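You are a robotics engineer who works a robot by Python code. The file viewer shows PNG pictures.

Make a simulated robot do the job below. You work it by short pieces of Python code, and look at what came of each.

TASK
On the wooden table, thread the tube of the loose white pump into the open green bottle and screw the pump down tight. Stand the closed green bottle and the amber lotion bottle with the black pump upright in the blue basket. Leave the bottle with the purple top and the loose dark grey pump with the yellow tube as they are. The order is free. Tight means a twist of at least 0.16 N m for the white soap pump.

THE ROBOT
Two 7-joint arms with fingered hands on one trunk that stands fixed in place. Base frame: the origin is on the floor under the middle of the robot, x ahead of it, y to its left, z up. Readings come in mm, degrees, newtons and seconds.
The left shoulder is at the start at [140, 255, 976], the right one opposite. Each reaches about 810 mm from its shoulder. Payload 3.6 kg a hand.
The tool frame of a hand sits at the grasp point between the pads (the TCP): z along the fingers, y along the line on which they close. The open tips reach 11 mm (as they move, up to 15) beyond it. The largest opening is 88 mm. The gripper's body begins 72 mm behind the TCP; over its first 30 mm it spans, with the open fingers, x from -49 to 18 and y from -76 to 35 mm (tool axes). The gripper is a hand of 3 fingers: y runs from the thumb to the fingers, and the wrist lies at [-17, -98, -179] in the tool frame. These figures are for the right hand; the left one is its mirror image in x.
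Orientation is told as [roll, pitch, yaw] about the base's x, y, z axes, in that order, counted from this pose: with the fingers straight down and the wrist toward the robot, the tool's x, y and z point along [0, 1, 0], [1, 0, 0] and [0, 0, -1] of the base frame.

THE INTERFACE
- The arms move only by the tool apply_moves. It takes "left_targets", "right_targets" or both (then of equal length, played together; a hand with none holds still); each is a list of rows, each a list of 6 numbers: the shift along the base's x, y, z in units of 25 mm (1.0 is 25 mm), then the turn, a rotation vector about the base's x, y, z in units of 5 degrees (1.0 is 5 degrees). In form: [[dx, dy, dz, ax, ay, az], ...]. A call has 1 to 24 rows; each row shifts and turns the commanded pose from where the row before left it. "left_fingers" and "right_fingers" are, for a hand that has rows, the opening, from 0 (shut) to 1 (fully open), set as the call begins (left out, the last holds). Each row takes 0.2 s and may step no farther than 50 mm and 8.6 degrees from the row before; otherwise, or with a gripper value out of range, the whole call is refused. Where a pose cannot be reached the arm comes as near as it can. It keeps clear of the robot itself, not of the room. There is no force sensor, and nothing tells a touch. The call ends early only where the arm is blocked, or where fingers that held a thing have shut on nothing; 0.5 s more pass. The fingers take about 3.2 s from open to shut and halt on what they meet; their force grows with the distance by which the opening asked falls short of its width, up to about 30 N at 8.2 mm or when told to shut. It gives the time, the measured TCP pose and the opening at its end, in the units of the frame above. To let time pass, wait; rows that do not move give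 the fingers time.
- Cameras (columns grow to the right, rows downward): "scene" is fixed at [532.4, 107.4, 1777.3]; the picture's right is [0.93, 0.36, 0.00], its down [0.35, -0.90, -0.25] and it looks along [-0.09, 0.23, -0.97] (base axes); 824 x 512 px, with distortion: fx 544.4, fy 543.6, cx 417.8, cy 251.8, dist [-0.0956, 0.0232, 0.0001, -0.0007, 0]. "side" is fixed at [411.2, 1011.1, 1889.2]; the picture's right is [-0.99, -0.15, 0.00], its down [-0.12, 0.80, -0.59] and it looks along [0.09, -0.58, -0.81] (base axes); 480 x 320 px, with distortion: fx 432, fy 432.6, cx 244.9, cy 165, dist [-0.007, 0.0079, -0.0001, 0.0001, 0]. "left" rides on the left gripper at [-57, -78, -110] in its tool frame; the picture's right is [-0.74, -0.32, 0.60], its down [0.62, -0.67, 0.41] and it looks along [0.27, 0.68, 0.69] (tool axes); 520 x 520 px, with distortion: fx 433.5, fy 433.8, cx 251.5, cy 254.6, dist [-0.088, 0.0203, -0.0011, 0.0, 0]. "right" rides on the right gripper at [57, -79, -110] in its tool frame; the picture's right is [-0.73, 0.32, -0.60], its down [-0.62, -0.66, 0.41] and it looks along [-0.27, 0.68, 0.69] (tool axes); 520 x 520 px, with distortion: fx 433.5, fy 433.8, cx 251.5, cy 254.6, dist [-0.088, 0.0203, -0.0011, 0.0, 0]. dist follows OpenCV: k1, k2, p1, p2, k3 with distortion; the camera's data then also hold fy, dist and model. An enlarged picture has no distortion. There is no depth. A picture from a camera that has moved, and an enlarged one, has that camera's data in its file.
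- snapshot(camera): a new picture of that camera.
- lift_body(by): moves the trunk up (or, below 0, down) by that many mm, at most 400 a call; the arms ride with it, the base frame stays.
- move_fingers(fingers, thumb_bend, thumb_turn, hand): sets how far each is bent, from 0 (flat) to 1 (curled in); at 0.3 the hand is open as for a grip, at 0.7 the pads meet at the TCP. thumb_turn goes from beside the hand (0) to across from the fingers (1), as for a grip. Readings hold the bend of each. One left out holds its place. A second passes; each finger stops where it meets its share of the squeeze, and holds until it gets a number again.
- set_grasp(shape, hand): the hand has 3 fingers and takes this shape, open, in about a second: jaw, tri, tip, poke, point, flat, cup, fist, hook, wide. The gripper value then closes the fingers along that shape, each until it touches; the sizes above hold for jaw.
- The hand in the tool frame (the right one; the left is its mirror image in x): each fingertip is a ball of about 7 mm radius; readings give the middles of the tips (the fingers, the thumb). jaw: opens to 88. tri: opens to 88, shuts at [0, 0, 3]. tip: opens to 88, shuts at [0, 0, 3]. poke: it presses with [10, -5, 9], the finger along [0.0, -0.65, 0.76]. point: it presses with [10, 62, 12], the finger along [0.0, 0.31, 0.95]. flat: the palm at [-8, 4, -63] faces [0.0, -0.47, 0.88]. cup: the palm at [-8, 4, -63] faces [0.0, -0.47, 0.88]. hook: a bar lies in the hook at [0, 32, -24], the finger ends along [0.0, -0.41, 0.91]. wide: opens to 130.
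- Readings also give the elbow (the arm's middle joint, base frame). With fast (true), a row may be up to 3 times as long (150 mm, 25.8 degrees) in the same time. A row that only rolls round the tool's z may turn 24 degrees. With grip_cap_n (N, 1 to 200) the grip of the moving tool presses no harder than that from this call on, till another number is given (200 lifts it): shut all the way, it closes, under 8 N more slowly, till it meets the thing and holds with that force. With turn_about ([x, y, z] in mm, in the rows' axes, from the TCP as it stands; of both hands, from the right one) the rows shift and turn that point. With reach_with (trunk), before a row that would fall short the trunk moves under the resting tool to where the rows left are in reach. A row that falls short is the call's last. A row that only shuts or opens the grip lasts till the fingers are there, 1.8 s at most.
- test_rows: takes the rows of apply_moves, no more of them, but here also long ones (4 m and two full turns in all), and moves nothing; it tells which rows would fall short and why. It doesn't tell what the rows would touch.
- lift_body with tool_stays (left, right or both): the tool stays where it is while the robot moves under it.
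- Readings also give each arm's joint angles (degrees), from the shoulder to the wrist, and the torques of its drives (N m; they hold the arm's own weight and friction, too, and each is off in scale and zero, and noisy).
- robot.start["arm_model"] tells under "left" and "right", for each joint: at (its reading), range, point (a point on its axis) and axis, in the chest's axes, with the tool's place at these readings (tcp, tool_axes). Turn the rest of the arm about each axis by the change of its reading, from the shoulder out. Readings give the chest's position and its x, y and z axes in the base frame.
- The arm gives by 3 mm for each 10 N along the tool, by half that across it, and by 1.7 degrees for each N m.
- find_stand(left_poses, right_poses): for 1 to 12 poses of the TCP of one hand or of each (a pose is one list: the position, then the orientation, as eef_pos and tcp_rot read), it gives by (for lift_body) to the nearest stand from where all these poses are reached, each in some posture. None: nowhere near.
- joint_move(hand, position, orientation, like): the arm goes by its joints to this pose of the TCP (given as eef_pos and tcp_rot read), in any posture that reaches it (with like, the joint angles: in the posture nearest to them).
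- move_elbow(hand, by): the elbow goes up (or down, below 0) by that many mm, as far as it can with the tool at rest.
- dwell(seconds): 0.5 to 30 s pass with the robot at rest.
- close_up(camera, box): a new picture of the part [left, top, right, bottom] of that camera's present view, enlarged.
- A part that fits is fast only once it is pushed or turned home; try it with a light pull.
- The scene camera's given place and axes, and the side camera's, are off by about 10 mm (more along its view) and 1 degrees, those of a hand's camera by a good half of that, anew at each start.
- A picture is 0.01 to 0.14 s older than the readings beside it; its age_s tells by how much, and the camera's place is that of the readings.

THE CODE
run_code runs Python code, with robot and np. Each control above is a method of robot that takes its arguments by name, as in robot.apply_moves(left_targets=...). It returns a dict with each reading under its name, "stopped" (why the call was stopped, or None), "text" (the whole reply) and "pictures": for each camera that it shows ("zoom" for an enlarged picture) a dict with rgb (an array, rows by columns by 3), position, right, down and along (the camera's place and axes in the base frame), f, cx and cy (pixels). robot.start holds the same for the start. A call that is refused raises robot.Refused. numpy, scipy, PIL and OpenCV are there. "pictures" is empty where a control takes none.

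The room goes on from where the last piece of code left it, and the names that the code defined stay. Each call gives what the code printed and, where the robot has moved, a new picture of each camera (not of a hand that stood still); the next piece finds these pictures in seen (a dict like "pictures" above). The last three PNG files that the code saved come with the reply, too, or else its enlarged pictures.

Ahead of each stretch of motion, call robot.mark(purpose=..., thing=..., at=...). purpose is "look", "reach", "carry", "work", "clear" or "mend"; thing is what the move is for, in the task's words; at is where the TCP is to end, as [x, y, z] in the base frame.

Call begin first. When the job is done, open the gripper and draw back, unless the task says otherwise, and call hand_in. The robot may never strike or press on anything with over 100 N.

Request:
begin()

```text
The code runs in /workdir/runs/start0.
time_s: 0.0
left_eef_pos: [353.6, 449.2, 1041.4]
left_tcp_rot: [0.1, 0.1, -0.1]
left_width: 87.9
left_shape: jaw
left_bend: [0.3, 0.3, 0.97]
left_fingertips: [[-9.7, 51.6, 3.3], [9.8, 50.8, 2.8], [-0.5, -51.1, 1.1]]
left_joint angles: [-1.3, 84.8, 85.4, 121.8, 103.4, -115.6, 29.8]
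left_joint torques: [3.25, 15.16, 2.92, -1.08, -0.11, 0.4, 0.03]
left_elbow: [141.2, 568.1, 975.8]
right_eef_pos: [456.7, 16.0, 1076.9]
right_tcp_rot: [-0.1, 0.1, -0.1]
right_width: 87.9
right_shape: jaw
right_bend: [0.3, 0.3, 0.97]
right_fingertips: [[9.6, 51.0, 3.1], [-10.6, 50.4, 2.4], [0.4, -50.2, 1.1]]
right_joint angles: [141.0, 7.9, -67.8, 99.0, -91.1, 111.9, -90.0]
right_joint torques: [10.81, 1.73, 4.76, -2.56, -0.41, -0.01, 0.1]
right_elbow: [397.7, -269.0, 1153.8]
trunk travel left (down, up): [-123.0, 634.0]
chest position: [124.5, 0.2, 982.0]
chest axes: [[0.9486, -0.0001, -0.3164], [-0.0004, 1.0, -0.0014], [0.3164, 0.0014, 0.9486]]
at 0 s; pictures: scene, right, left, side
```

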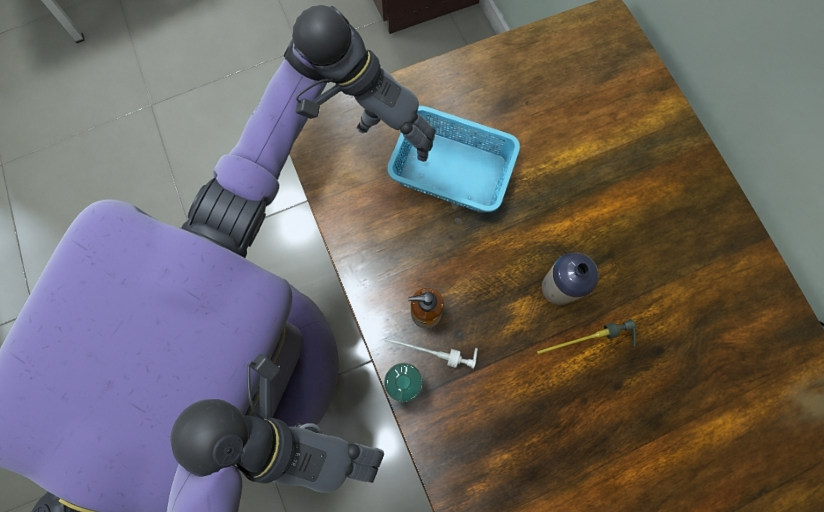

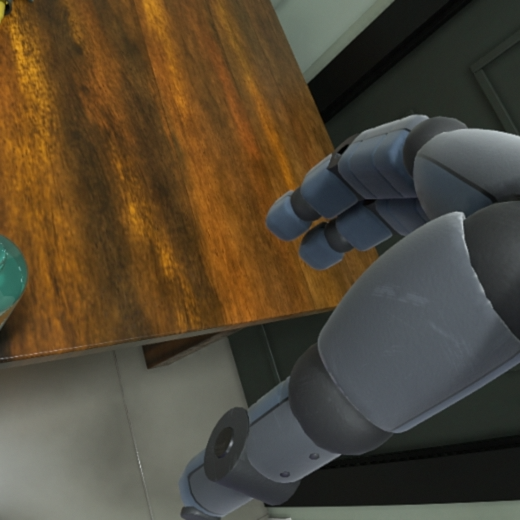

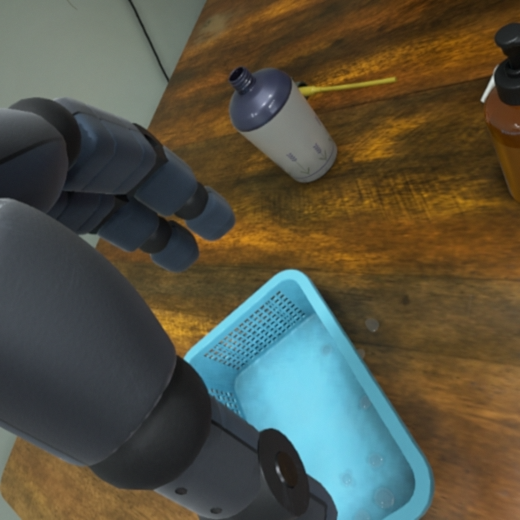

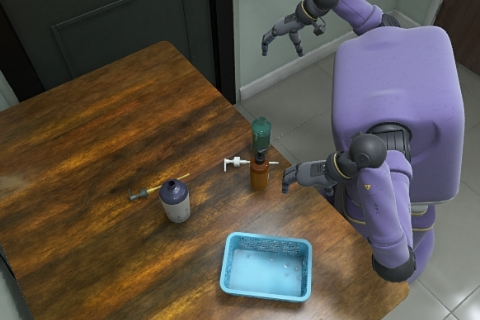

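```python
import json
from PIL import Image
print(robot.start.keys())
print(robot.start['arm_model'])
for k,v in robot.start['pictures'].items():
    print(k,{a:(b if a!='rgb' else b.shape) for a,b in v.items()})
z1=robot.close_up(camera='scene',box=[360,270,500,410])
z2=robot.close_up(camera='side',box=[210,105,300,200])
print(z1['text'])
for z in (z1,z2):
    print({a:(b if a!='rgb' else b.shape) for a,b in z['pictures']['zoom'].items()})
```

```text
dict_keys(['stopped', 'text', 'time_s', 'left_eef_pos', 'left_tcp_rot', 'left_width', 'left_shape', 'left_bend', 'left_fingertips', 'left_joint angles', 'left_joint torques', 'left_elbow', 'right_eef_pos', 'right_tcp_rot', 'right_width', 'right_shape', 'right_bend', 'right_fingertips', 'right_joint angles', 'right_joint torques', 'right_elbow', 'trunk travel left (down, up)', 'chest position', 'chest axes', 'pictures', 'arm_model'])
{'left': {'at': [-1.34, 84.84, 85.42, 121.82, 103.41, -115.62, 29.82], 'range': [[-66.0, 170.0], [-23.0, 147.0], [-147.0, 147.0], [2.0, 144.0], [-164.0, 164.0], [-115.0, 115.0], [-172.0, 172.0]], 'point': [[15.9, 185.2, 0.3], [15.9, 253.3, 0.4], [15.7, 346.5, -7.9], [18.1, 566.6, 1.7], [27.4, 551.2, 96.6], [44.1, 463.0, 270.7], [89.5, 463.1, 239.7]], 'axis': [[0.0004, -1.0, -0.0013], [0.9998, 0.0005, -0.0194], [0.0022, -0.9961, 0.0886], [0.9951, -0.0066, -0.0989], [-0.0854, 0.4501, -0.8889], [-0.2799, -0.867, -0.4122], [-0.8253, -0.002, 0.5647]], 'slides': [False, False, False, False, False, False, False], 'tcp': [194.0, 446.7, 132.3], 'tool_axes': [[-0.0011, 1.0, 0.002], [0.9477, 0.0004, 0.3193], [0.3193, 0.0022, -0.9477]]}, 'right': {'at': [141.01, 7.95, -67.84, 98.99, -91.08, 111.92, -90.02], 'range': [[-66.0, 170.0], [-23.0, 147.0], [-147.0, 147.0], [2.0, 144.0], [-164.0, 164.0], [-115.0,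 115.0], [-172.0, 172.0]], 'point': [[16.1, -187.9, -0.2], [16.1, -256.0, -0.3], [74.1, -269.0, 72.0], [203.3, -272.6, 250.4], [191.8, -187.0, 293.8], [131.3, -5.4, 335.4], [176.7, -5.3, 304.3]], 'axis': [[0.0004, -1.0, -0.0013], [0.7797, 0.0012, -0.6261], [0.6202, -0.139, 0.772], [-0.7546, -0.3746, 0.5388], [-0.3086, 0.9272, 0.2124], [-0.5648, 0.001, -0.8252], [0.8252, 0.0015, -0.5648]], 'slides': [False, False, False, False, False, False, False], 'tcp': [281.1, 11.7, 197.0], 'tool_axes': [[-0.0009, 1.0, 0.0013], [0.9477, 0.0004, 0.3192], [0.3192, 0.0016, -0.9477]]}}
scene {'position': array([ 532.4,  107.4, 1777.3]), 'right': array([0.9316, 0.3634, 0.    ]), 'down': array([ 0.3518, -0.9019, -0.2505]), 'along': array([-0.091 ,  0.2334, -0.9681]), 'f': 544.4, 'cx': 417.8, 'cy': 251.8, 'fy': 543.6, 'dist': array([-0.0956,  0.0232,  0.0001, -0.0007,  0.    ]), 'model': 'radial', 'age_s': 0.1, 'rgb': (512, 824, 3)}
right {'position': array([ 379.5,   72.9, 1186.6]), 'right': array([ 0.3191, -0.7337,  0.5998]), 'down': array([-0.6654, -0.6242, -0.4095]), 'along': array([ 0.6749, -0.2685, -0.6874]), 'f': 433.5, 'cx': 251.5, 'cy': 254.6, 'fy': 433.8, 'dist': array([-0.088 ,  0.0203, -0.0011,  0.    ,  0.    ]), 'model': 'radial', 'age_s': 0.102, 'rgb': (520, 520, 3)}
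left {'position': array([ 275.5,  392.6, 1151.6]), 'right': array([-0.319 , -0.7354, -0.5979]), 'down': array([-0.6667,  0.6225, -0.4099]), 'along': array([ 0.6736,  0.2678, -0.6888]), 'f': 433.5, 'cx': 251.5, 'cy': 254.6, 'fy': 433.8, 'dist': array([-0.088 ,  0.0203, -0.0011,  0.    ,  0.    ]), 'model': 'radial', 'age_s': 0.074, 'rgb': (520, 520, 3)}
side {'position': array([ 411.2, 1011.1, 1889.2]), 'right': array([-0.9888, -0.1493,  0.    ]), 'down': array([-0.1205,  0.7982, -0.5902]), 'along': array([ 0.0881, -0.5836, -0.8073]), 'f': 432.0, 'cx': 244.9, 'cy': 165.0, 'fy': 432.6, 'dist': array([-0.007 ,  0.0079, -0.0001,  0.0001,  0.    ]), 'model': 'radial', 'age_s': 0.081, 'rgb': (320, 480, 3)}
3.60 times; it has an f, cx and cy of its own
{'position': array([ 532.4,  107.4, 1777.3]), 'right': array([0.9316, 0.3634, 0.    ]), 'down': array([ 0.3518, -0.9019, -0.2505]), 'along': array([-0.091 ,  0.2334, -0.9681]), 'f': 1961.0, 'cx': 367.2, 'cy': -65.7, 'age_s': 0.1, 'rgb': (511, 824, 3)}
{'position': array([ 411.2, 1011.1, 1889.2]), 'right': array([-0.9888, -0.1493,  0.    ]), 'down': array([-0.1205,  0.7982, -0.5902]), 'along': array([ 0.0881, -0.5836, -0.8073]), 'f': 1457.5, 'cx': 205.8, 'cy': 202.1, 'age_s': 0.081, 'rgb': (320, 480, 3)}
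at 0 s; pictures: 002_zoom.png, 003_zoom.png
```

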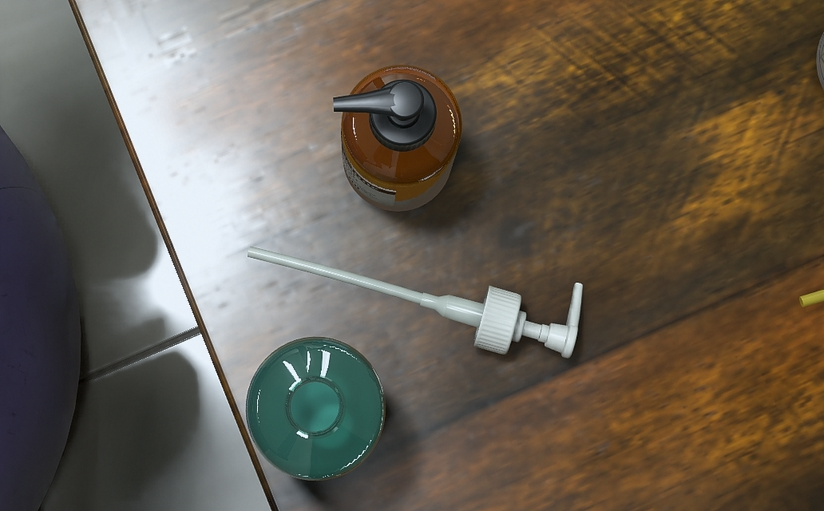

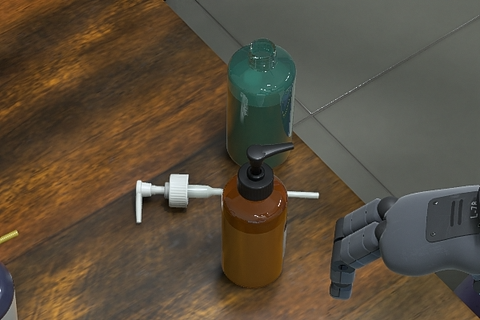

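```python
import cv2
from scipy.spatial.transform import Rotation as Rot
np.set_printoptions(precision=2,suppress=True,linewidth=160)
def ray(c,u,v):
    f=c['f'];fy=c.get('fy',f)
    if 'dist' in c and c['dist'] is not None:
        K=np.array([[f,0,c['cx']],[0,fy,c['cy']],[0,0,1.]])
        p=cv2.undistortPointsIter(np.array([[[u,v]]],float),K,np.array(c['dist'],float),None,None,(3,100,1e-9))[0,0]
    else: p=np.array([(u-c['cx'])/f,(v-c['cy'])/fy])
    d=np.array(c['right'])*p[0]+np.array(c['down'])*p[1]+np.array(c['along'])
    return np.array(c['position'],float),d/np.linalg.norm(d)
def proj(c,P):
    P=np.atleast_2d(np.array(P,float))-c['position']
    Q=np.stack([P@c['right'],P@c['down'],P@c['along']],1)
    f=c['f'];fy=c.get('fy',f)
    K=np.array([[f,0,c['cx']],[0,fy,c['cy']],[0,0,1.]])
    d=np.array(c['dist'],float) if 'dist' in c else np.zeros(5)
    return cv2.projectPoints(Q,np.zeros(3),np.zeros(3),K,d)[0][:,0].squeeze()
def tri(*obs):
    A=np.zeros((3,3));b=np.zeros(3);rs=[]
    for c,u,v in obs:
        o,d=ray(c,u,v);M=np.eye(3)-np.outer(d,d);A+=M;b+=M@o;rs.append((o,M))
    P=np.linalg.solve(A,b)
    return P,[float(np.round(np.linalg.norm(M@(P-o)),1)) for o,M in rs]
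def onz(c,u,v,z):
    o,d=ray(c,u,v);return o+d*(z-o[2])/d[2]
Z1=z1['pictures']['zoom'];Z2=z2['pictures']['zoom']
print('tube tip',tri((Z1,249,253),(Z2,319,195)))
print('nozzle tip',tri((Z1,578.5,284),(Z2,139,222)))
print('collar',tri((Z1,498,320),(Z2,178.5,190.5)))
print('green mouth',tri((Z1,314,406),(Z2,262.5,48)))
print('amber top',tri((Z1,405,98),(Z2,255,151)))
print('amber nozzle',tri((Z1,334,104),(Z2,293,146)))
print('yellow tip',tri((Z1,801,301),(Z2,17,233)))
S0=robot.start['pictures']
def zoom(cam,box,name=None,scale=1):
    z=robot.close_up(camera=cam,box=[float(x) for x in box])['pictures']['zoom']
    if name:
        im=Image.fromarray(z['rgb'])
        if scale!=1: im=im.resize((int(im.width*scale),int(im.height*scale)),Image.LANCZOS)
        im.save(name)
    return z
Z3=zoom('side',[232,112,292,166],'a.png',2)
Z4=zoom('scene',[375,322,490,408],'b.png',1.5)
Z5=zoom('side',[212,145,290,198],'c.png',2)
```

```text
tube tip (array([434.77, 171.97, 760.7 ]), [7.0, 7.0])
nozzle tip (array([600.54, 220.2 , 749.19]), [5.1, 5.1])
collar (array([567.48, 186.87, 761.96]), [5.2, 5.2])
green mouth (array([499.84, 112.39, 894.75]), [5.4, 5.4])
amber top (array([489.21, 250.28, 917.69]), [5.3, 5.3])
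amber nozzle (array([459.35, 236.9 , 913.21]), [6.5, 6.5])
yellow tip (array([710.87, 253.22, 754.19]), [3.8, 3.8])
at 0 s; pictures: a.png, b.png, c.png
```

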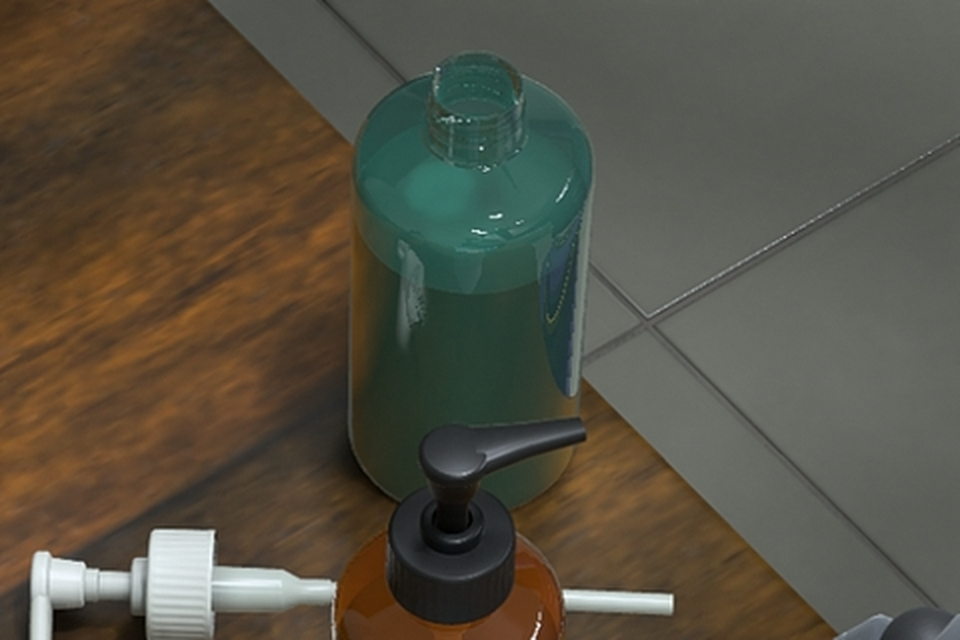

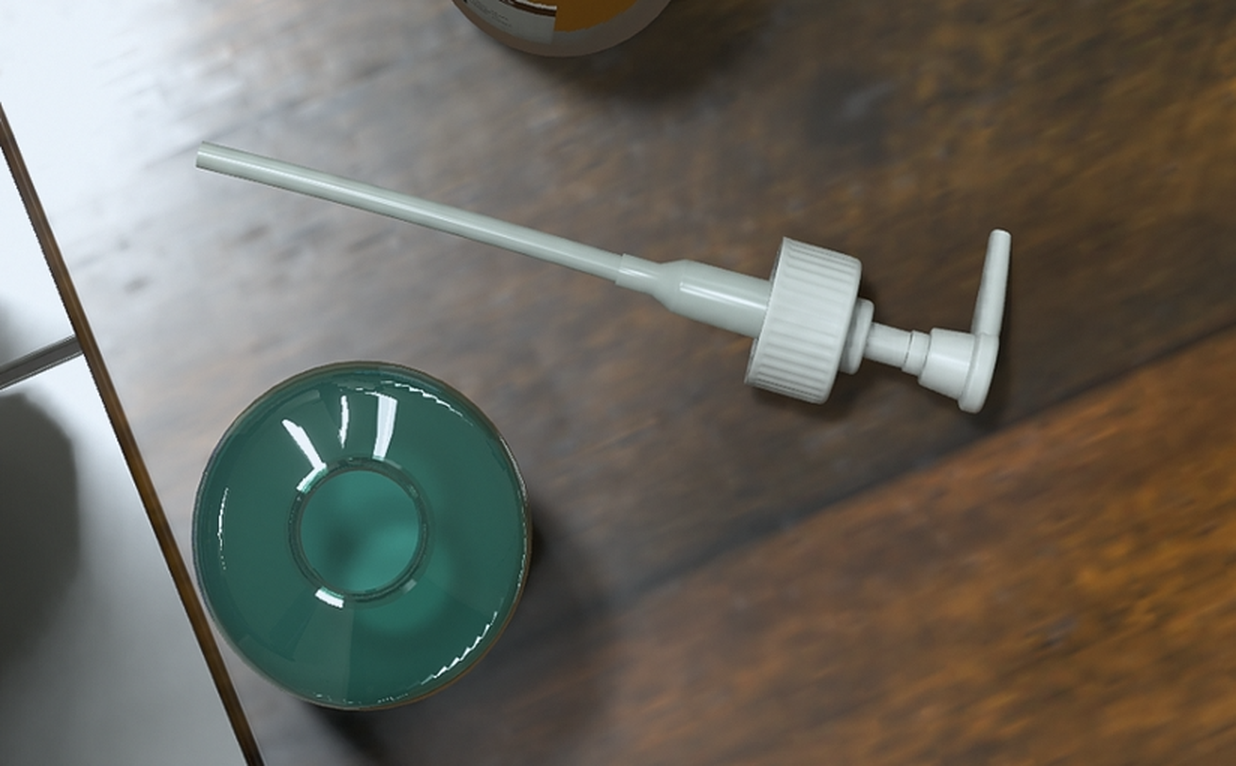

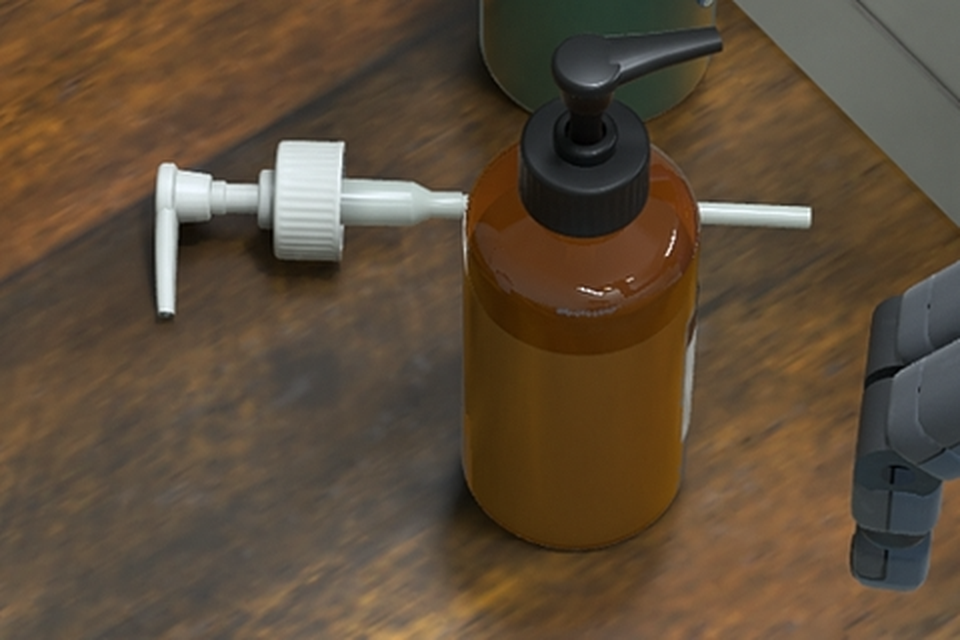

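```python
R0=np.array([[0,1,0],[1,0,0],[0,0,-1.]]).T
def Rof(rpy): return Rot.from_euler('xyz',rpy,degrees=True).as_matrix()@R0
def rpy_of(R): return Rot.from_matrix(R@R0.T).as_euler('xyz',degrees=True)
def pose(r,h): return np.array(r[h+'_eef_pos'],float),Rof(r[h+'_tcp_rot'])
def tips(r,h):
    p,R=pose(r,h);return np.array(r[h+'_fingertips'])@R.T+p
from PIL import ImageDraw
def draw(c,pts,name,scale=1,col='red',lines=None):
    im=Image.fromarray(c['rgb'])
    if scale!=1: im=im.resize((int(im.width*scale),int(im.height*scale)),Image.LANCZOS)
    d=ImageDraw.Draw(im)
    if pts is not None and len(pts):
      for u,v in np.atleast_2d(proj(c,pts)):
        u=(u+.5)*scale-.5;v=(v+.5)*scale-.5
        d.ellipse([u-2,v-2,u+2,v+2],outline=col)
    for L in lines or []:
        q=(np.atleast_2d(proj(c,L))+.5)*scale-.5
        d.line([tuple(x) for x in q],fill=col,width=1)
    if name: im.save(name)
    return im
st=robot.start
T=np.vstack([tips(st,'left'),tips(st,'right')])
Za=zoom('scene',[290,50,470,170]);draw(Za,T,'a.png',1.3)
Zb=zoom('scene',[220,390,400,505]);draw(Zb,T,'b.png',1.3)
Zc=zoom('side',[245,0,345,67]);Zd=zoom('side',[270,135,370,202])
i1=draw(Zc,T,None,1.7);i2=draw(Zd,T,None,1.7)
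def stack(ims,name,h=False):
    if h:
        o=Image.new('RGB',(sum(i.width for i in ims),max(i.height for i in ims)));x=0
        for i in ims:o.paste(i,(x,0));x+=i.width
    else:
        o=Image.new('RGB',(max(i.width for i in ims),sum(i.height for i in ims)));y=0
        for i in ims:o.paste(i,(0,y));y+=i.height
    o.save(name)
stack([i1,i2],'c.png')
```

```text
at 0 s; pictures: a.png, b.png, c.png
```

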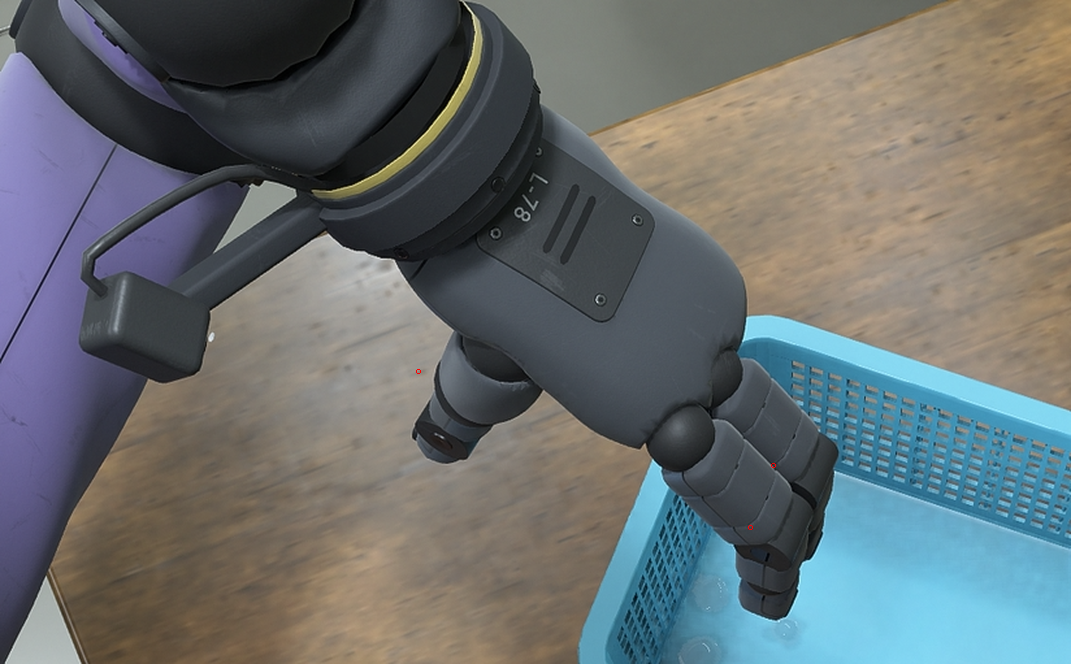

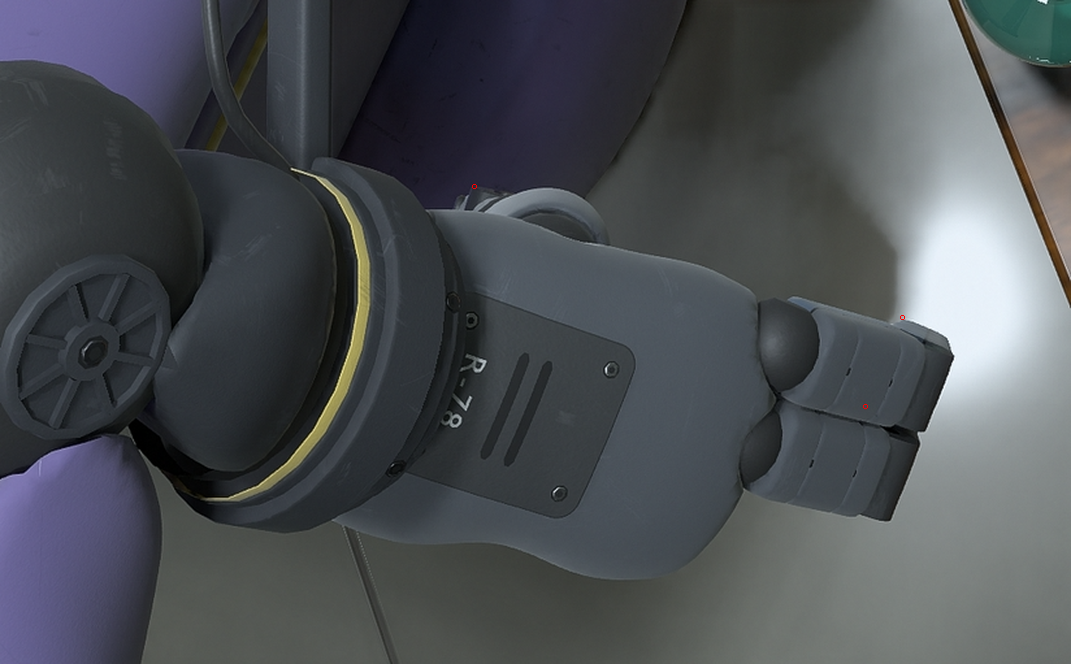

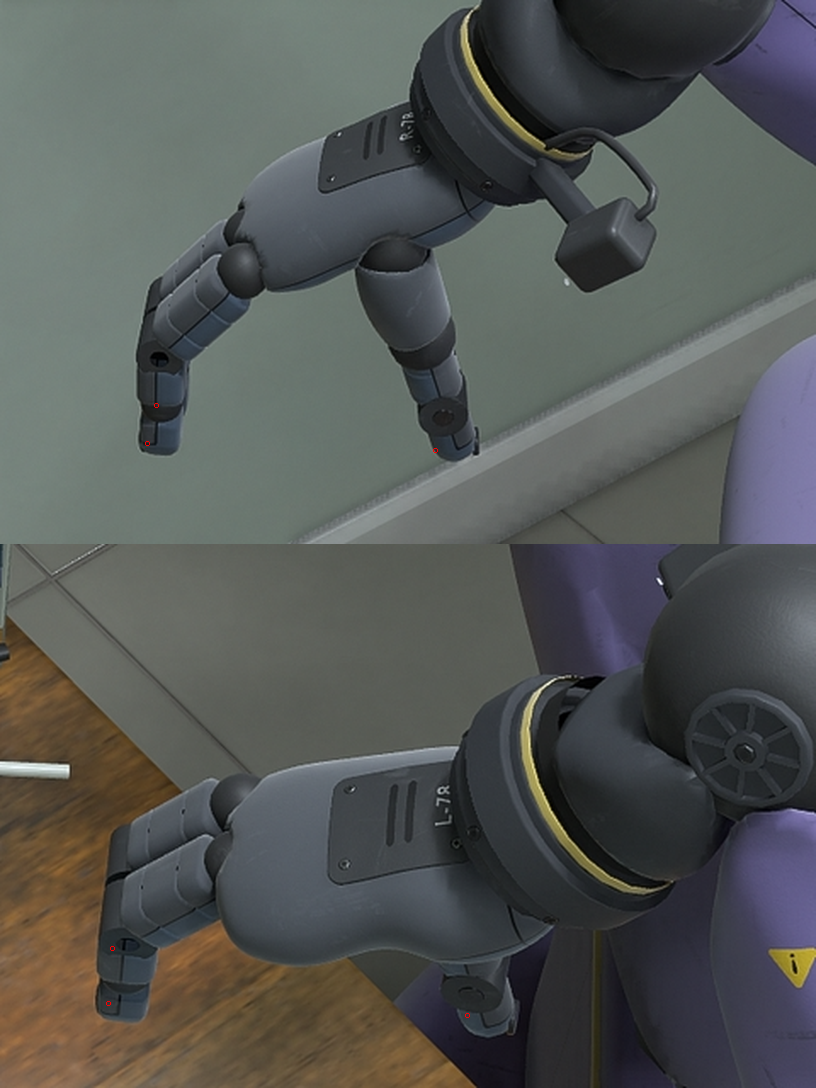

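```python
ZT=745.
def rect(c,x0,x1,y0,y1,z,res=1.0):
    xs=np.arange(x0,x1,res);ys=np.arange(y1,y0,-res)
    X,Y=np.meshgrid(xs,ys);P=np.stack([X,Y,np.full_like(X,z)],-1).reshape(-1,3)
    uv=fproj(c,P).reshape(X.shape+(2,)).astype(np.float32)
    im=cv2.remap(c['rgb'],uv[...,0],uv[...,1],cv2.INTER_CUBIC)
    h,w=c['rgb'].shape[:2]
    m=(uv[...,0]>1)&(uv[...,0]<w-2)&(uv[...,1]>1)&(uv[...,1]<h-2)
    im[~m]=0
    return im,m,uv
def fproj(c,P):
    P=np.atleast_2d(P)-c['position']
    z=P@c['along'];x=P@c['right']/z;y=P@c['down']/z
    bad=(z<=1)
    if 'dist' in c:
        k1,k2,p1,p2,k3=c['dist'];r=x*x+y*y;s=1+k1*r+k2*r*r+k3*r**3
        x,y=x*s+2*p1*x*y+p2*(r+2*x*x),y*s+p1*(r+2*y*y)+2*p2*x*y
    o=np.stack([x*c['f']+c['cx'],y*c.get('fy',c['f'])+c['cy']],1);o[bad]=-1e4
    return o
BOX=(250,1150,-350,850)
ims=[Image.fromarray(rect(S0[k],*BOX,ZT,2.0)[0]) for k in ('scene','side','left','right')]
stack(ims,'a.png',h=True)
Zl=zoom('left',[200,0,520,320],'b.png',2)
Zbs=zoom('scene',[370,95,540,220]);Zbd=zoom('side',[205,222,325,312])
stack([Image.fromarray(Zbs['rgb']),Image.fromarray(Zbd['rgb']).resize((960,640),Image.LANCZOS)],'c.png')
```

```text
at 0 s; pictures: a.png, b.png, c.png
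```

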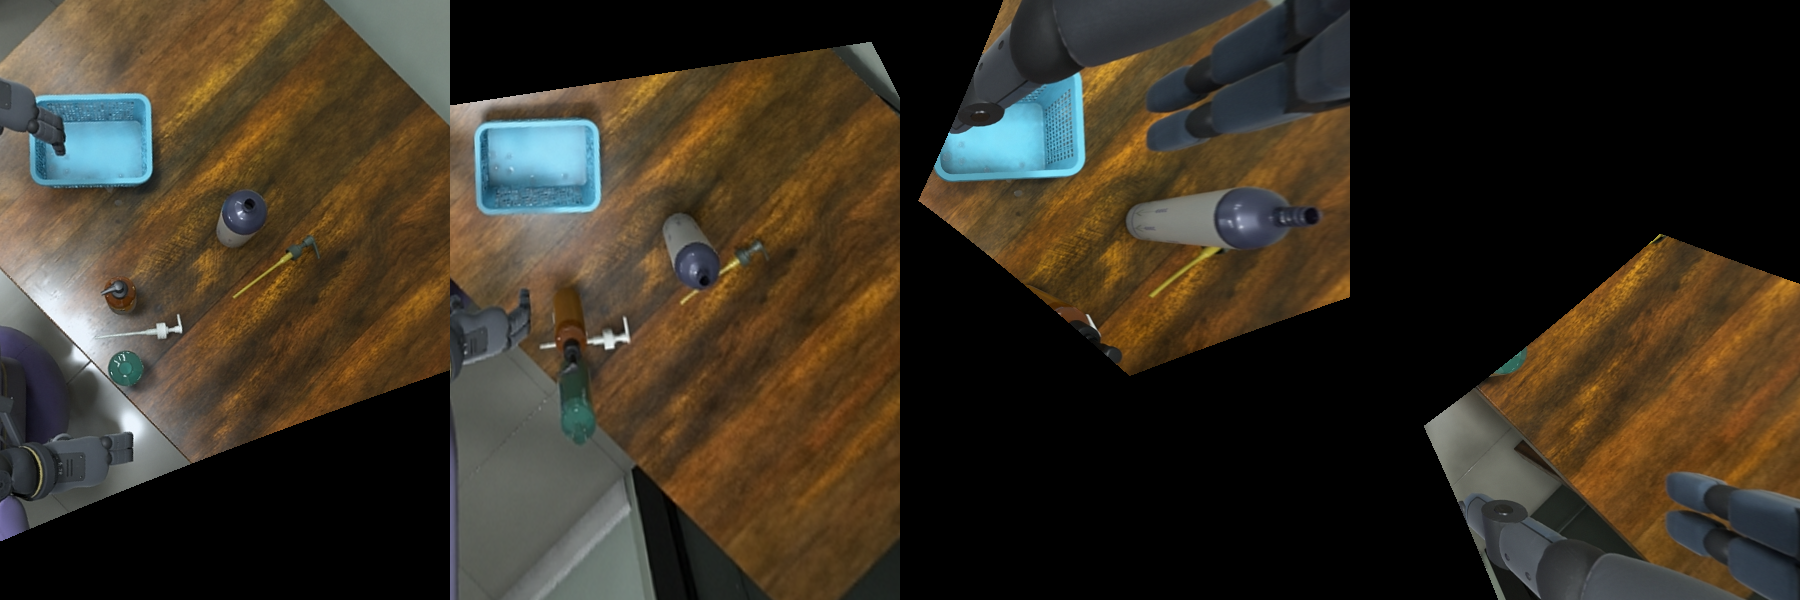

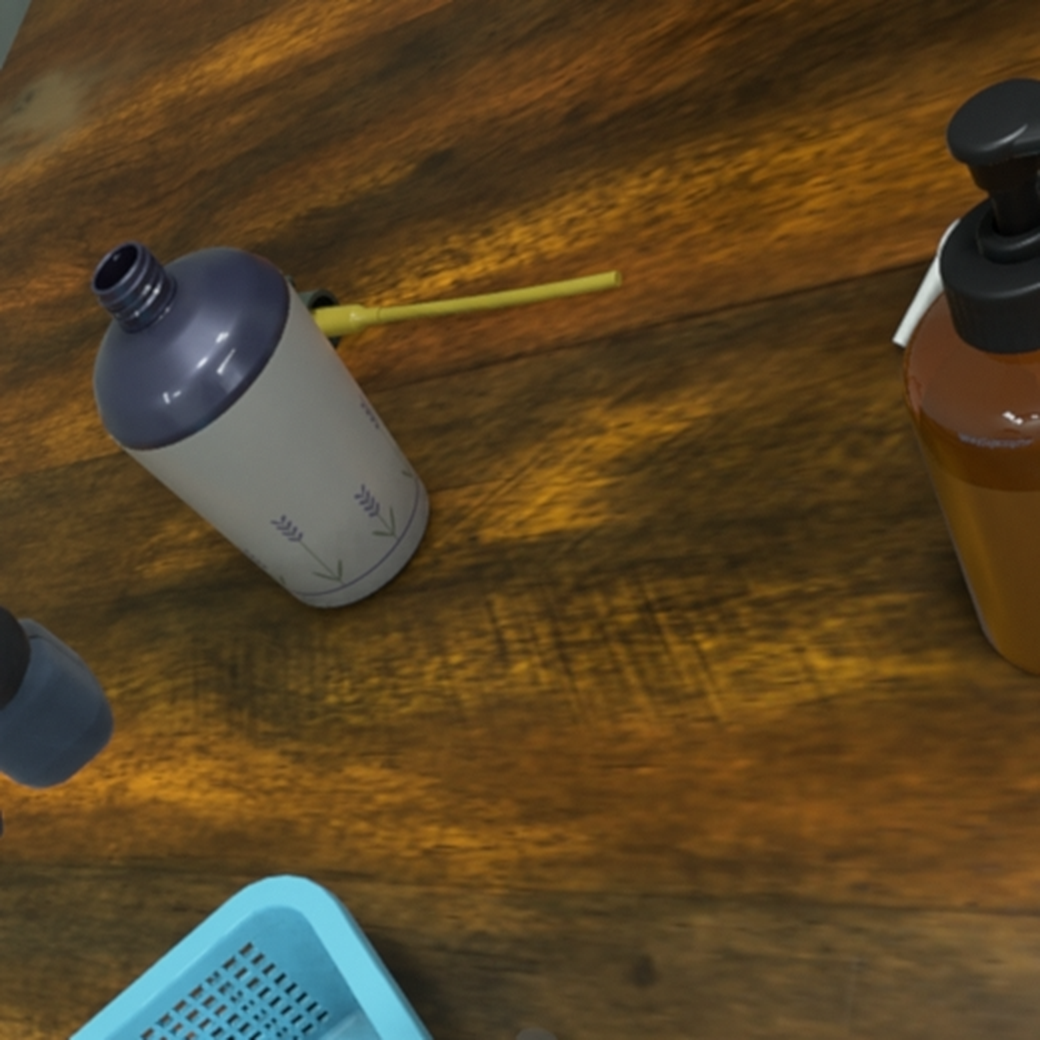

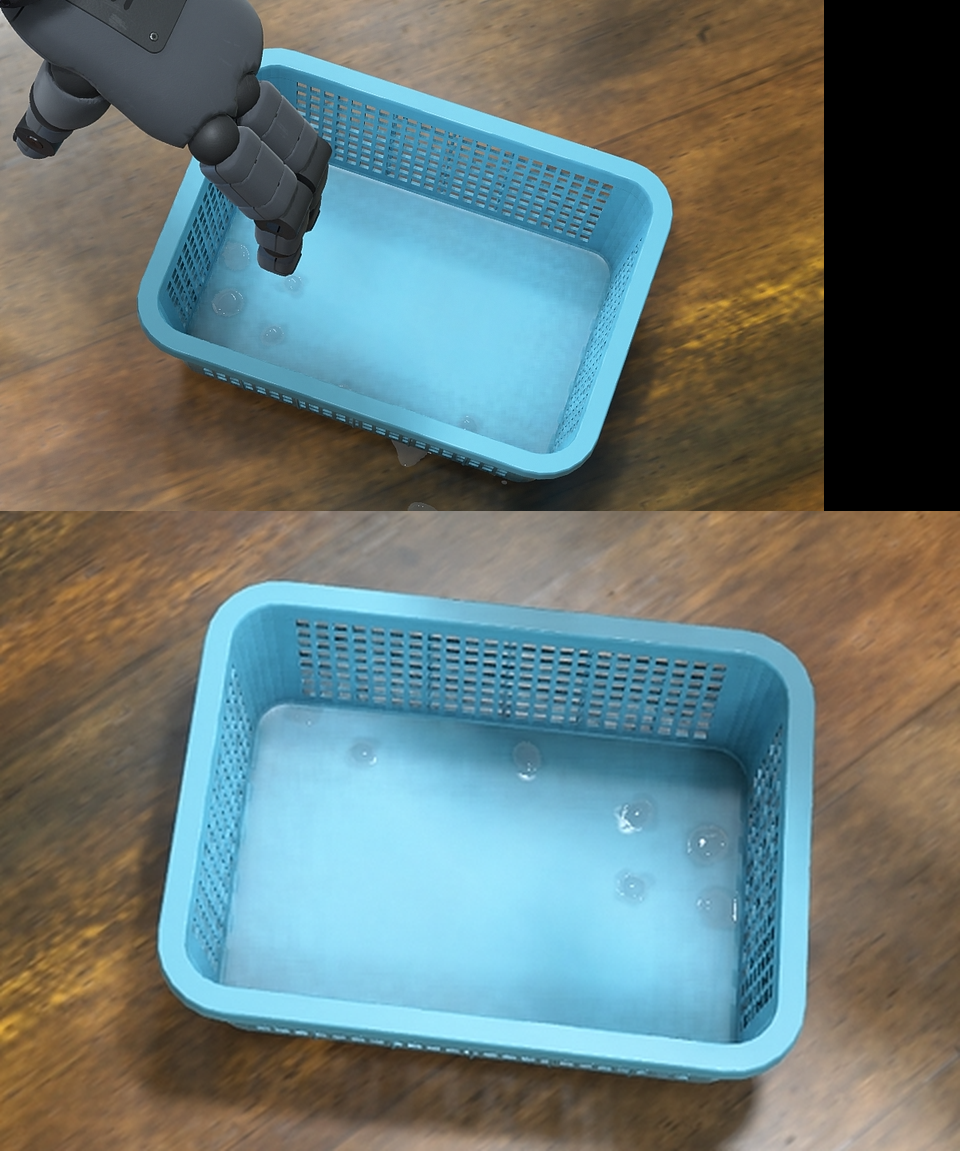

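```python
BOX=(150,1150,-250,800)
def mosaic(cs,z=ZT):
    acc=None
    for c in cs:
        im,m,_=rect(c,*BOX,z,1.0);g=hp(im,m)
        m=cv2.erode(m.astype(np.uint8),np.ones((5,5)))>0
        if acc is None: acc=np.zeros(g.shape,np.float32);w=np.zeros(g.shape,np.float32)
        acc+=g*m;w+=m
    return acc/np.maximum(w,1),w>0
def hp(im,m):
    g=np.log(im[...,:2].astype(np.float32).mean(2)+10);mf=m.astype(np.float32)
    b=lambda s:cv2.GaussianBlur(g*mf,(0,0),s)/np.maximum(cv2.GaussianBlur(mf,(0,0),s),1e-3)
    return np.clip((b(1.0)-b(6))*mf,-.25,.25)
tilesS=[zoom('scene',[x,y,x+240,y+150]) for x in (280,480,584) for y in (0,125,250,362)]
tilesD=[zoom('side',[x,y,x+135,y+90]) for x in (20,140,260) for y in (50,120,180,230)]
MS=mosaic(tilesS);MD=mosaic(tilesD)
def match(A,B,step=30,h=22,s=40,thr=.6):
    (a,ma),(b,mb)=A,B;out=[]
    for r in range(h+s,a.shape[0]-h-s,step):
        for c in range(h+s,a.shape[1]-h-s,step):
            if not mb[r-h:r+h+1,c-h:c+h+1].all() or not ma[r,c]: continue
            t=b[r-h:r+h+1,c-h:c+h+1]
            if t.std()<.008 or (np.abs(t)>.24).mean()>.02: continue
            res=cv2.matchTemplate(a[r-h-s:r+h+s+1,c-h-s:c+h+s+1],t,cv2.TM_CCOEFF_NORMED)
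            _,mx,_,(x,y)=cv2.minMaxLoc(res)
            if mx<thr or not(0<x<2*s and 0<y<2*s): continue
            n=res[y-1:y+2,x-1:x+2].astype(float)
            g=np.array([n[1,2]-n[1,0],n[2,1]-n[0,1]])/2
            xy=(n[2,2]+n[0,0]-n[0,2]-n[2,0])/4
            H=np.array([[n[1,2]+n[1,0]-2*n[1,1],xy],[xy,n[2,1]+n[0,1]-2*n[1,1]]])
            if np.linalg.eigvalsh(H).max()>-.01: continue
            d=-np.linalg.solve(H,g)
            if np.abs(d).max()>1.2: continue
            out.append([BOX[0]+c+x+d[0]-s,BOX[3]-(r+y+d[1]-s),BOX[0]+c,BOX[3]-r,mx])
    out=np.array(out)
    if len(out)<8: return out
    H,inl=cv2.findHomography(out[:,2:4],out[:,:2],cv2.RANSAC,1.2)
    return out[inl[:,0]>0]
mD=match(MS,MD);mL=match(MS,mosaic([S0['left']]),step=20);mR=match(MS,mosaic([S0['right']]),step=20)
for m in (mD,mL,mR): print(len(m),(m[:,:2]-m[:,2:4]).mean(0),(m[:,:2]-m[:,2:4]).std(0),m[:,2:4].min(0),m[:,2:4].max(0))
i1=draw(S0['left'],tips(st,'left'),None,1.5);i2=draw(S0['right'],tips(st,'right'),None,1.5);stack([i1,i2],'a.png',True)
```

```text
410 [ 6.92 -4.47] [4.09 5.07] [212. -42.] [1082.  708.]
370 [-18.81 -18.89] [12.34 10.23] [332. 158.] [1072.  658.]
317 [-19.06 -20.8 ] [5.35 4.89] [572. -62.] [1072.  338.]
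at 0 s; pictures: a.png
```

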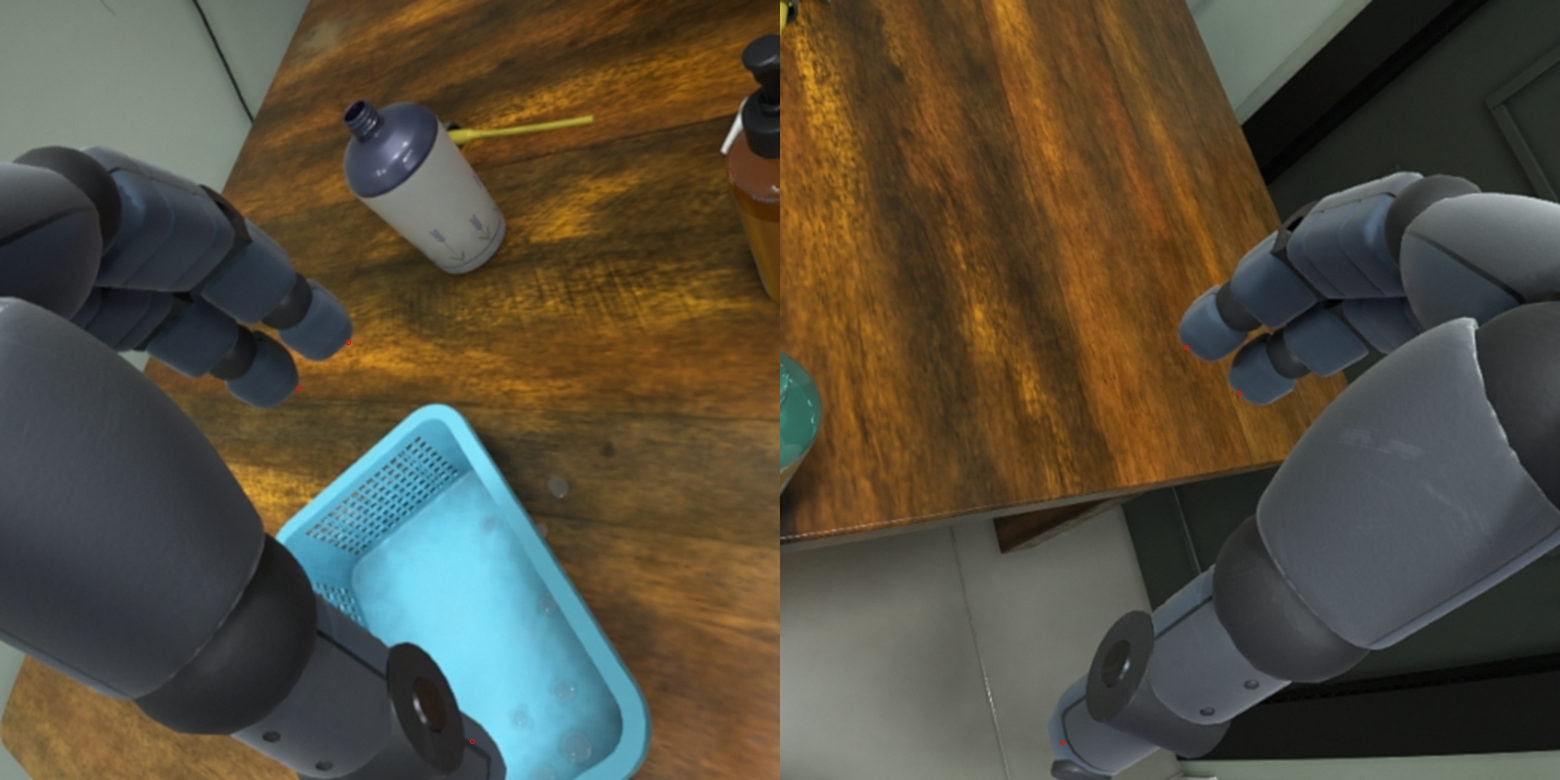

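```python
from scipy.optimize import least_squares
CN=['scene','side','left','right']
def corr(c,p):
    B=np.stack([c['right'],c['down'],c['along']],1)
    B2=B@Rot.from_rotvec(np.radians(p[3:6])).as_matrix()
    o=dict(c);o['position']=c['position']+B@p[:3];o['right'],o['down'],o['along']=B2.T
    return o
def locd(c,P):
    B=np.stack([c['right'],c['down'],c['along']],1);d=(P-c['position'])@B
    return d/np.linalg.norm(d,axis=-1,keepdims=True)
def hit(c,p,dl,z):
    c=corr(c,p);B=np.stack([c['right'],c['down'],c['along']],1);d=dl@B.T
    return c['position'][:2]+d[:,:2]*((z-c['position'][2])/d[:,2:])
PL=[]
def addplane(name,c,m,z=ZT,cs=None,cc=None):
    # cs/cc: the cameras used for rectifying
    A=np.c_[m[:,:2],np.full(len(m),z)];B=np.c_[m[:,2:4],np.full(len(m),z)]
    PL.append((name,c,locd(cs or S0['scene'],A),locd(cc or c,B)))
addplane('side',S0['side'],mD);addplane('left',S0['left'],mL);addplane('right',S0['right'],mR)
FO=[] # camname, cam, (u,v), reading, hand, feature, sigma
def fo(cn,c,s,r,h,sig,**k):
    for n,(u,v) in k.items(): FO.append((cn,c,locd(c,sum(ray(c,(u+.5)/s-.5,(v+.5)/s-.5))),pose(r,h),h,n,sig))
fo('scene',Za,1.3,st,'left',.5,s1=(600,299),s2=(637,219),s3=(495,233),s4=(539,151))
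fo('scene',Zb,1.3,st,'right',.5,s1=(611,369),s2=(559,493),s3=(471,320))
fo('side',Zc,1.7,st,'right',.5,s1=(332,179),s2=(338,134),s3=(418,149))
fo('side',Zd,1.7,st,'left',.5,s1=(349,245),s2=(345,320),s4=(456,300))
fo('left',S0['left'],1.5,st,'left',.4,t1=(271,736),t2=(323,766),t3=(430,701))
fo('right',S0['right'],1.5,st,'right',.4,t1=(471,685),t2=(426,712),t3=(336,664))
fo('left',S0['left'],1.5,st,'left',.8,i=(328,335),m=(274,382))
fo('right',S0['right'],1.5,st,'right',.8,i=(423,337),m=(472,380))
fo('side',Zc,1.7,st,'right',1.5,i=(161,438),t=(452,443))
fo('side',Zd,1.7,st,'left',1.5,m=(122,461),t=(484,471))
fo('scene',Za,1.3,st,'left',1.5,i=(766,596),t=(441,440))
FN=['s1','s2','s3','s4','t1','t2','t3','i','m','t']
F0=np.array([[-5,-10,-100],[-28,-10,-100],[-5,-40,-115],[-28,-40,-115],[0,-55,-30],[0,-55,-25],[8,-55,-15],[10,51,3],[-10,51,3],[0,-51.5,1]],float)
FS=np.array([50]*7+[.5]*3)
def resid(x):
    p={n:x[6*i:6*i+6] for i,n in enumerate(CN)};z=x[24];F=x[25:55].reshape(-1,3);r=[]
    for n in CN:
        s=1 if n in('scene','side') else .55
        r.append(p[n]/(s*np.array([7,7,12,.7,.7,.7])))
    r.append(((F-F0)/FS[:,None]).ravel())
    for n,c,a,b in PL:
        r.append((hit(S0['scene'],p['scene'],a,z)-hit(c,p[n],b,z)).ravel()/(.4*np.sqrt(len(a)/15)))
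    for cn,c,dl,(tp,R),h,n,sig in FO:
        f=F[FN.index(n)]*([-1,1,1] if h=='left' else 1);P=tp+R@f
        cc=corr(c,p[cn]);d=locd(cc,P)
        r.append((d-dl)*np.linalg.norm(P-cc['position'])/sig)
    return np.concatenate(r)
def solve():
    global X,CP,zt
    s=least_squares(resid,np.r_[np.zeros(24),ZT,F0.ravel()],loss='soft_l1',f_scale=2);X=s.x
    sd=np.sqrt(np.diag(np.linalg.inv(s.jac.T@s.jac)))
    CP={n:X[6*i:6*i+6] for i,n in enumerate(CN)};zt=X[24]
    for i,n in enumerate(CN):print(n,CP[n],sd[6*i:6*i+6])
    print('table',zt,sd[24],'cost',s.cost)
    for n,c,a,b in PL: print(n,len(a),(hit(S0['scene'],CP['scene'],a,zt)-hit(c,CP[n],b,zt)).std(0),(hit(S0['scene'],CP['scene'],a,zt)-hit(c,CP[n],b,zt)).mean(0))
    print(np.linalg.norm(s.fun[-3*len(FO):].reshape(-1,3),axis=1))
solve();print(X[25:].reshape(-1,3))
C=lambda n,c:corr(c,CP[n])
a,b=C('scene',Z1),C('side',Z2);l=C('left',Zl)
print('tube tip',tri((a,249,253),(b,319,195)))
print('nozzle tip',tri((a,578.5,284),(b,139,222),(l,449.5,171.5)))
print('collar',tri((a,498,320),(b,178.5,190.5)))
print('green mouth',tri((a,314,406),(b,262.5,48)))
print('amber top',tri((a,405,98),(b,255,151)))
print('amber nozzle',tri((a,334,104),(b,293,146)))
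print('yellow tip',tri((a,801,301),(b,17,233),(l,309,139)))
```

```text
scene [ -6.56  -3.78 -13.02   0.84   0.18  -0.64] [1.02 1.02 1.81 0.07 0.06 0.05]
side [ 0.51  1.29  6.77  0.05 -0.25  0.02] [1.52 1.19 2.68 0.05 0.06 0.04]
left [ 3.98  3.9  12.62  0.74  0.14  0.38] [0.51 0.58 0.84 0.05 0.05 0.04]
right [-5.29  3.51 -1.26  0.09  0.36 -0.22] [0.56 0.62 1.02 0.07 0.08 0.05]
table 765.5515948866669 1.2171009134043933 cost 25.553034916282765
side 410 [0.16 0.13] [0. 0.]
left 370 [0.3  0.27] [0.01 0.  ]
right 317 [0.18 0.17] [-0.01 -0.01]
[0.72 0.65 0.31 0.38 0.17 0.35 0.58 0.86 0.51 0.26 0.82 0.21 0.38 0.23 0.34 0.63 0.23 0.34 0.63 0.41 0.37 0.68 0.13 0.09 0.64 0.14 0.62 0.55 1.09]
[[  -2.38   -0.61 -100.78]
 [ -26.57   -0.59 -101.  ]
 [  -2.39  -27.78 -114.57]
 [ -26.81  -26.73 -115.78]
 [  -0.99  -46.09  -36.51]
 [  -0.53  -49.7   -29.08]
 [   5.25  -42.91   -8.96]
 [   9.75   50.91    2.97]
 [ -10.03   51.11    2.89]
 [   0.16  -51.4     1.  ]]
tube tip (array([434.3 , 185.47, 778.9 ]), [0.9, 0.9])
nozzle tip (array([597.45, 234.85, 769.46]), [0.5, 0.3, 0.2])
collar (array([565.17, 201.39, 781.06]), [0.3, 0.3])
green mouth (array([498.72, 124.65, 907.  ]), [0.2, 0.2])
amber top (array([487.18, 262.29, 932.34]), [0.5, 0.5])
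amber nozzle (array([457.72, 248.7 , 927.57]), [0.4, 0.4])
yellow tip (array([705.8 , 268.33, 776.14]), [0.3, 0.2, 0.4])
at 0 s; pictures: none, as the robot has not moved
```

```python
def S(c,u,v,s): return (c,(u+.5)/s-.5,(v+.5)/s-.5)
c4=C('scene',Z4);c5=C('side',Z5);c3=C('side',Z3)
pts={'tip':(199,155),'tube_mid':(410,208),'tube_start':(620,269),'body':(682,287),'colA0':(783,237),'colB0':(745,384),'colA1':(862,259),'colB1':(824,404),'stem':(890,344),'headtop':(992,372),'headA':(978,412),'noz':(1001,231)}
for k,(u,v) in pts.items(): print(k,onz(*S(c4,u,v,1.5),781))
print('tip',tri(S(c4,199,155,1.5),S(c5,811,217,2)))
print('tube start',tri(S(c4,620,269,1.5),S(c5,463,205,2)))
print('stem',tri(S(c4,910,350,1.5),S(c5,226,198,2)))
print('col bottom',tri(S(c4,764,310.5,1.5),S(c5,343,201,2)))
print('col top',tri(S(c4,843,331.5,1.5),S(c5,275,200,2)))
print('mouth',tri(S(c4,360,529,1.5),S(c3,478,84,2)))
print('neck dia',np.linalg.norm(onz(*S(c4,293,529,1.5),907)-onz(*S(c4,427,529,1.5),907)),'inner',np.linalg.norm(onz(*S(c4,302,529,1.5),907)-onz(*S(c4,419,529,1.5),907)))
print('green body',onz(*S(c4,192,537,1.5),875),onz(*S(c4,533,535,1.5),875),onz(*S(c4,362,361,1.5),875),onz(*S(c4,362,710,1.5),875))
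def circ(c,r,z,n=60):
    t=np.linspace(0,2*np.pi,n);return np.stack([c[0]+r*np.cos(t),c[1]+r*np.sin(t),np.full(n,z)],1)
G=np.array([498.7,124.7]);A=np.array([487.2,262.3])
L=[circ(G,31.5,z) for z in (zt+3,875)]+[circ(G,12,z) for z in (907,890)]+[circ(A,28.5,z) for z in (zt+3,868)]+[circ(A,15,z) for z in (886,903)]+[circ(A,9,931)]
draw(c3,None,'a.png',2,lines=L);draw(c5,None,'b.png',2,lines=L)
bs=C('scene',Zbs);bd=C('side',Zbd)
def rr(x0,x1,y0,y1,z): return np.array([[x0,y0,z],[x1,y0,z],[x1,y1,z],[x0,y1,z],[x0,y0,z]])
for z in (825,835,845):
    print(z,'scene',[onz(bs,u,v,z)[:2] for u,v in [(165,353),(530,478),(300,50),(645,166),(665,240),(600,440),(142,290)]])
    print(z,'side',[onz(*S(bd,u,v-511,2),z)[:2] for u,v in [(750,631),(280,581),(740,1072),(215,1015),(160,940),(210,630),(813,700)]])
print('drop',tri((bs,273,333),S(bd,633,816-511,2)),tri((bs,228,302),S(bd,707,843-511,2)))
```

```text
tip [434.85 185.96 781.  ]
tube_mid [480.17 192.3  781.  ]
tube_start [525.65 196.99 781.  ]
body [539.02 198.37 781.  ]
colA0 [554.91 215.89 781.  ]
colB0 [558.37 184.74 781.  ]
colA1 [571.88 217.81 781.  ]
colB1 [575.05 187.06 781.  ]
stem [583.46 203.63 781.  ]
headtop [605.17 206.2  781.  ]
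headA [605.3  197.47 781.  ]
noz [596.87 234.11 781.  ]
tip (array([434.29, 186.04, 779.44]), [0.4, 0.4])
tube start (array([525.14, 196.92, 781.07]), [0.5, 0.5])
stem (array([587.18, 203.96, 781.14]), [0.6, 0.6])
col bottom (array([556.34, 200.22, 780.97]), [0.3, 0.3])
col top (array([573.64, 202.41, 780.83]), [0.2, 0.2])
mouth (array([498.65, 124.91, 908.13]), [0.5, 0.5])
neck dia 24.162874548369214 inner 21.09746048028758
green body [469.59 112.67 875.  ] [528.55 136.76 875.  ] [486.81 154.37 875.  ] [510.85  95.7  875.  ]
825 scene [array([338.4 , 467.25]), array([520.74, 473.17]), array([338.5 , 641.15]), array([517.65, 645.51]), array([539.58, 611.91]), array([544.8 , 503.29]), array([315.76, 493.09])]
825 side [array([340.29, 463.25]), array([519.9 , 469.07]), array([331.42, 632.28]), array([514.93, 639.79]), array([539.05, 615.93]), array([542.81, 493.48]), array([314.96, 488.14])]
835 scene [array([340.34, 463.51]), array([520.79, 469.37]), array([340.44, 635.6 ]), array([517.73, 639.91]), array([539.44, 606.66]), array([544.61, 499.17]), array([317.94, 489.07])]
835 side [array([340.96, 468.4 ]), array([518.88, 474.17]), array([332.17, 635.83]), array([513.95, 643.27]), array([537.84, 619.64]), array([541.56, 498.34]), array([315.86, 493.05])]
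845 scene [array([342.29, 459.76]), array([520.85, 465.56]), array([342.38, 630.05]), array([517.82, 634.32]), array([539.3 , 601.42]), array([544.41, 495.05]), array([320.12, 485.06])]
845 side [array([341.63, 473.55]), array([517.85, 479.26]), array([332.92, 639.38]), array([512.97, 646.75]), array([536.63, 623.34]), array([540.32, 503.2 ]), array([316.77, 497.97])]
drop (array([374.46, 519.01, 768.29]), [0.8, 0.8]) (array([346.29, 525.97, 768.61]), [0.1, 0.1])
at 0 s; pictures: a.png, b.png
```

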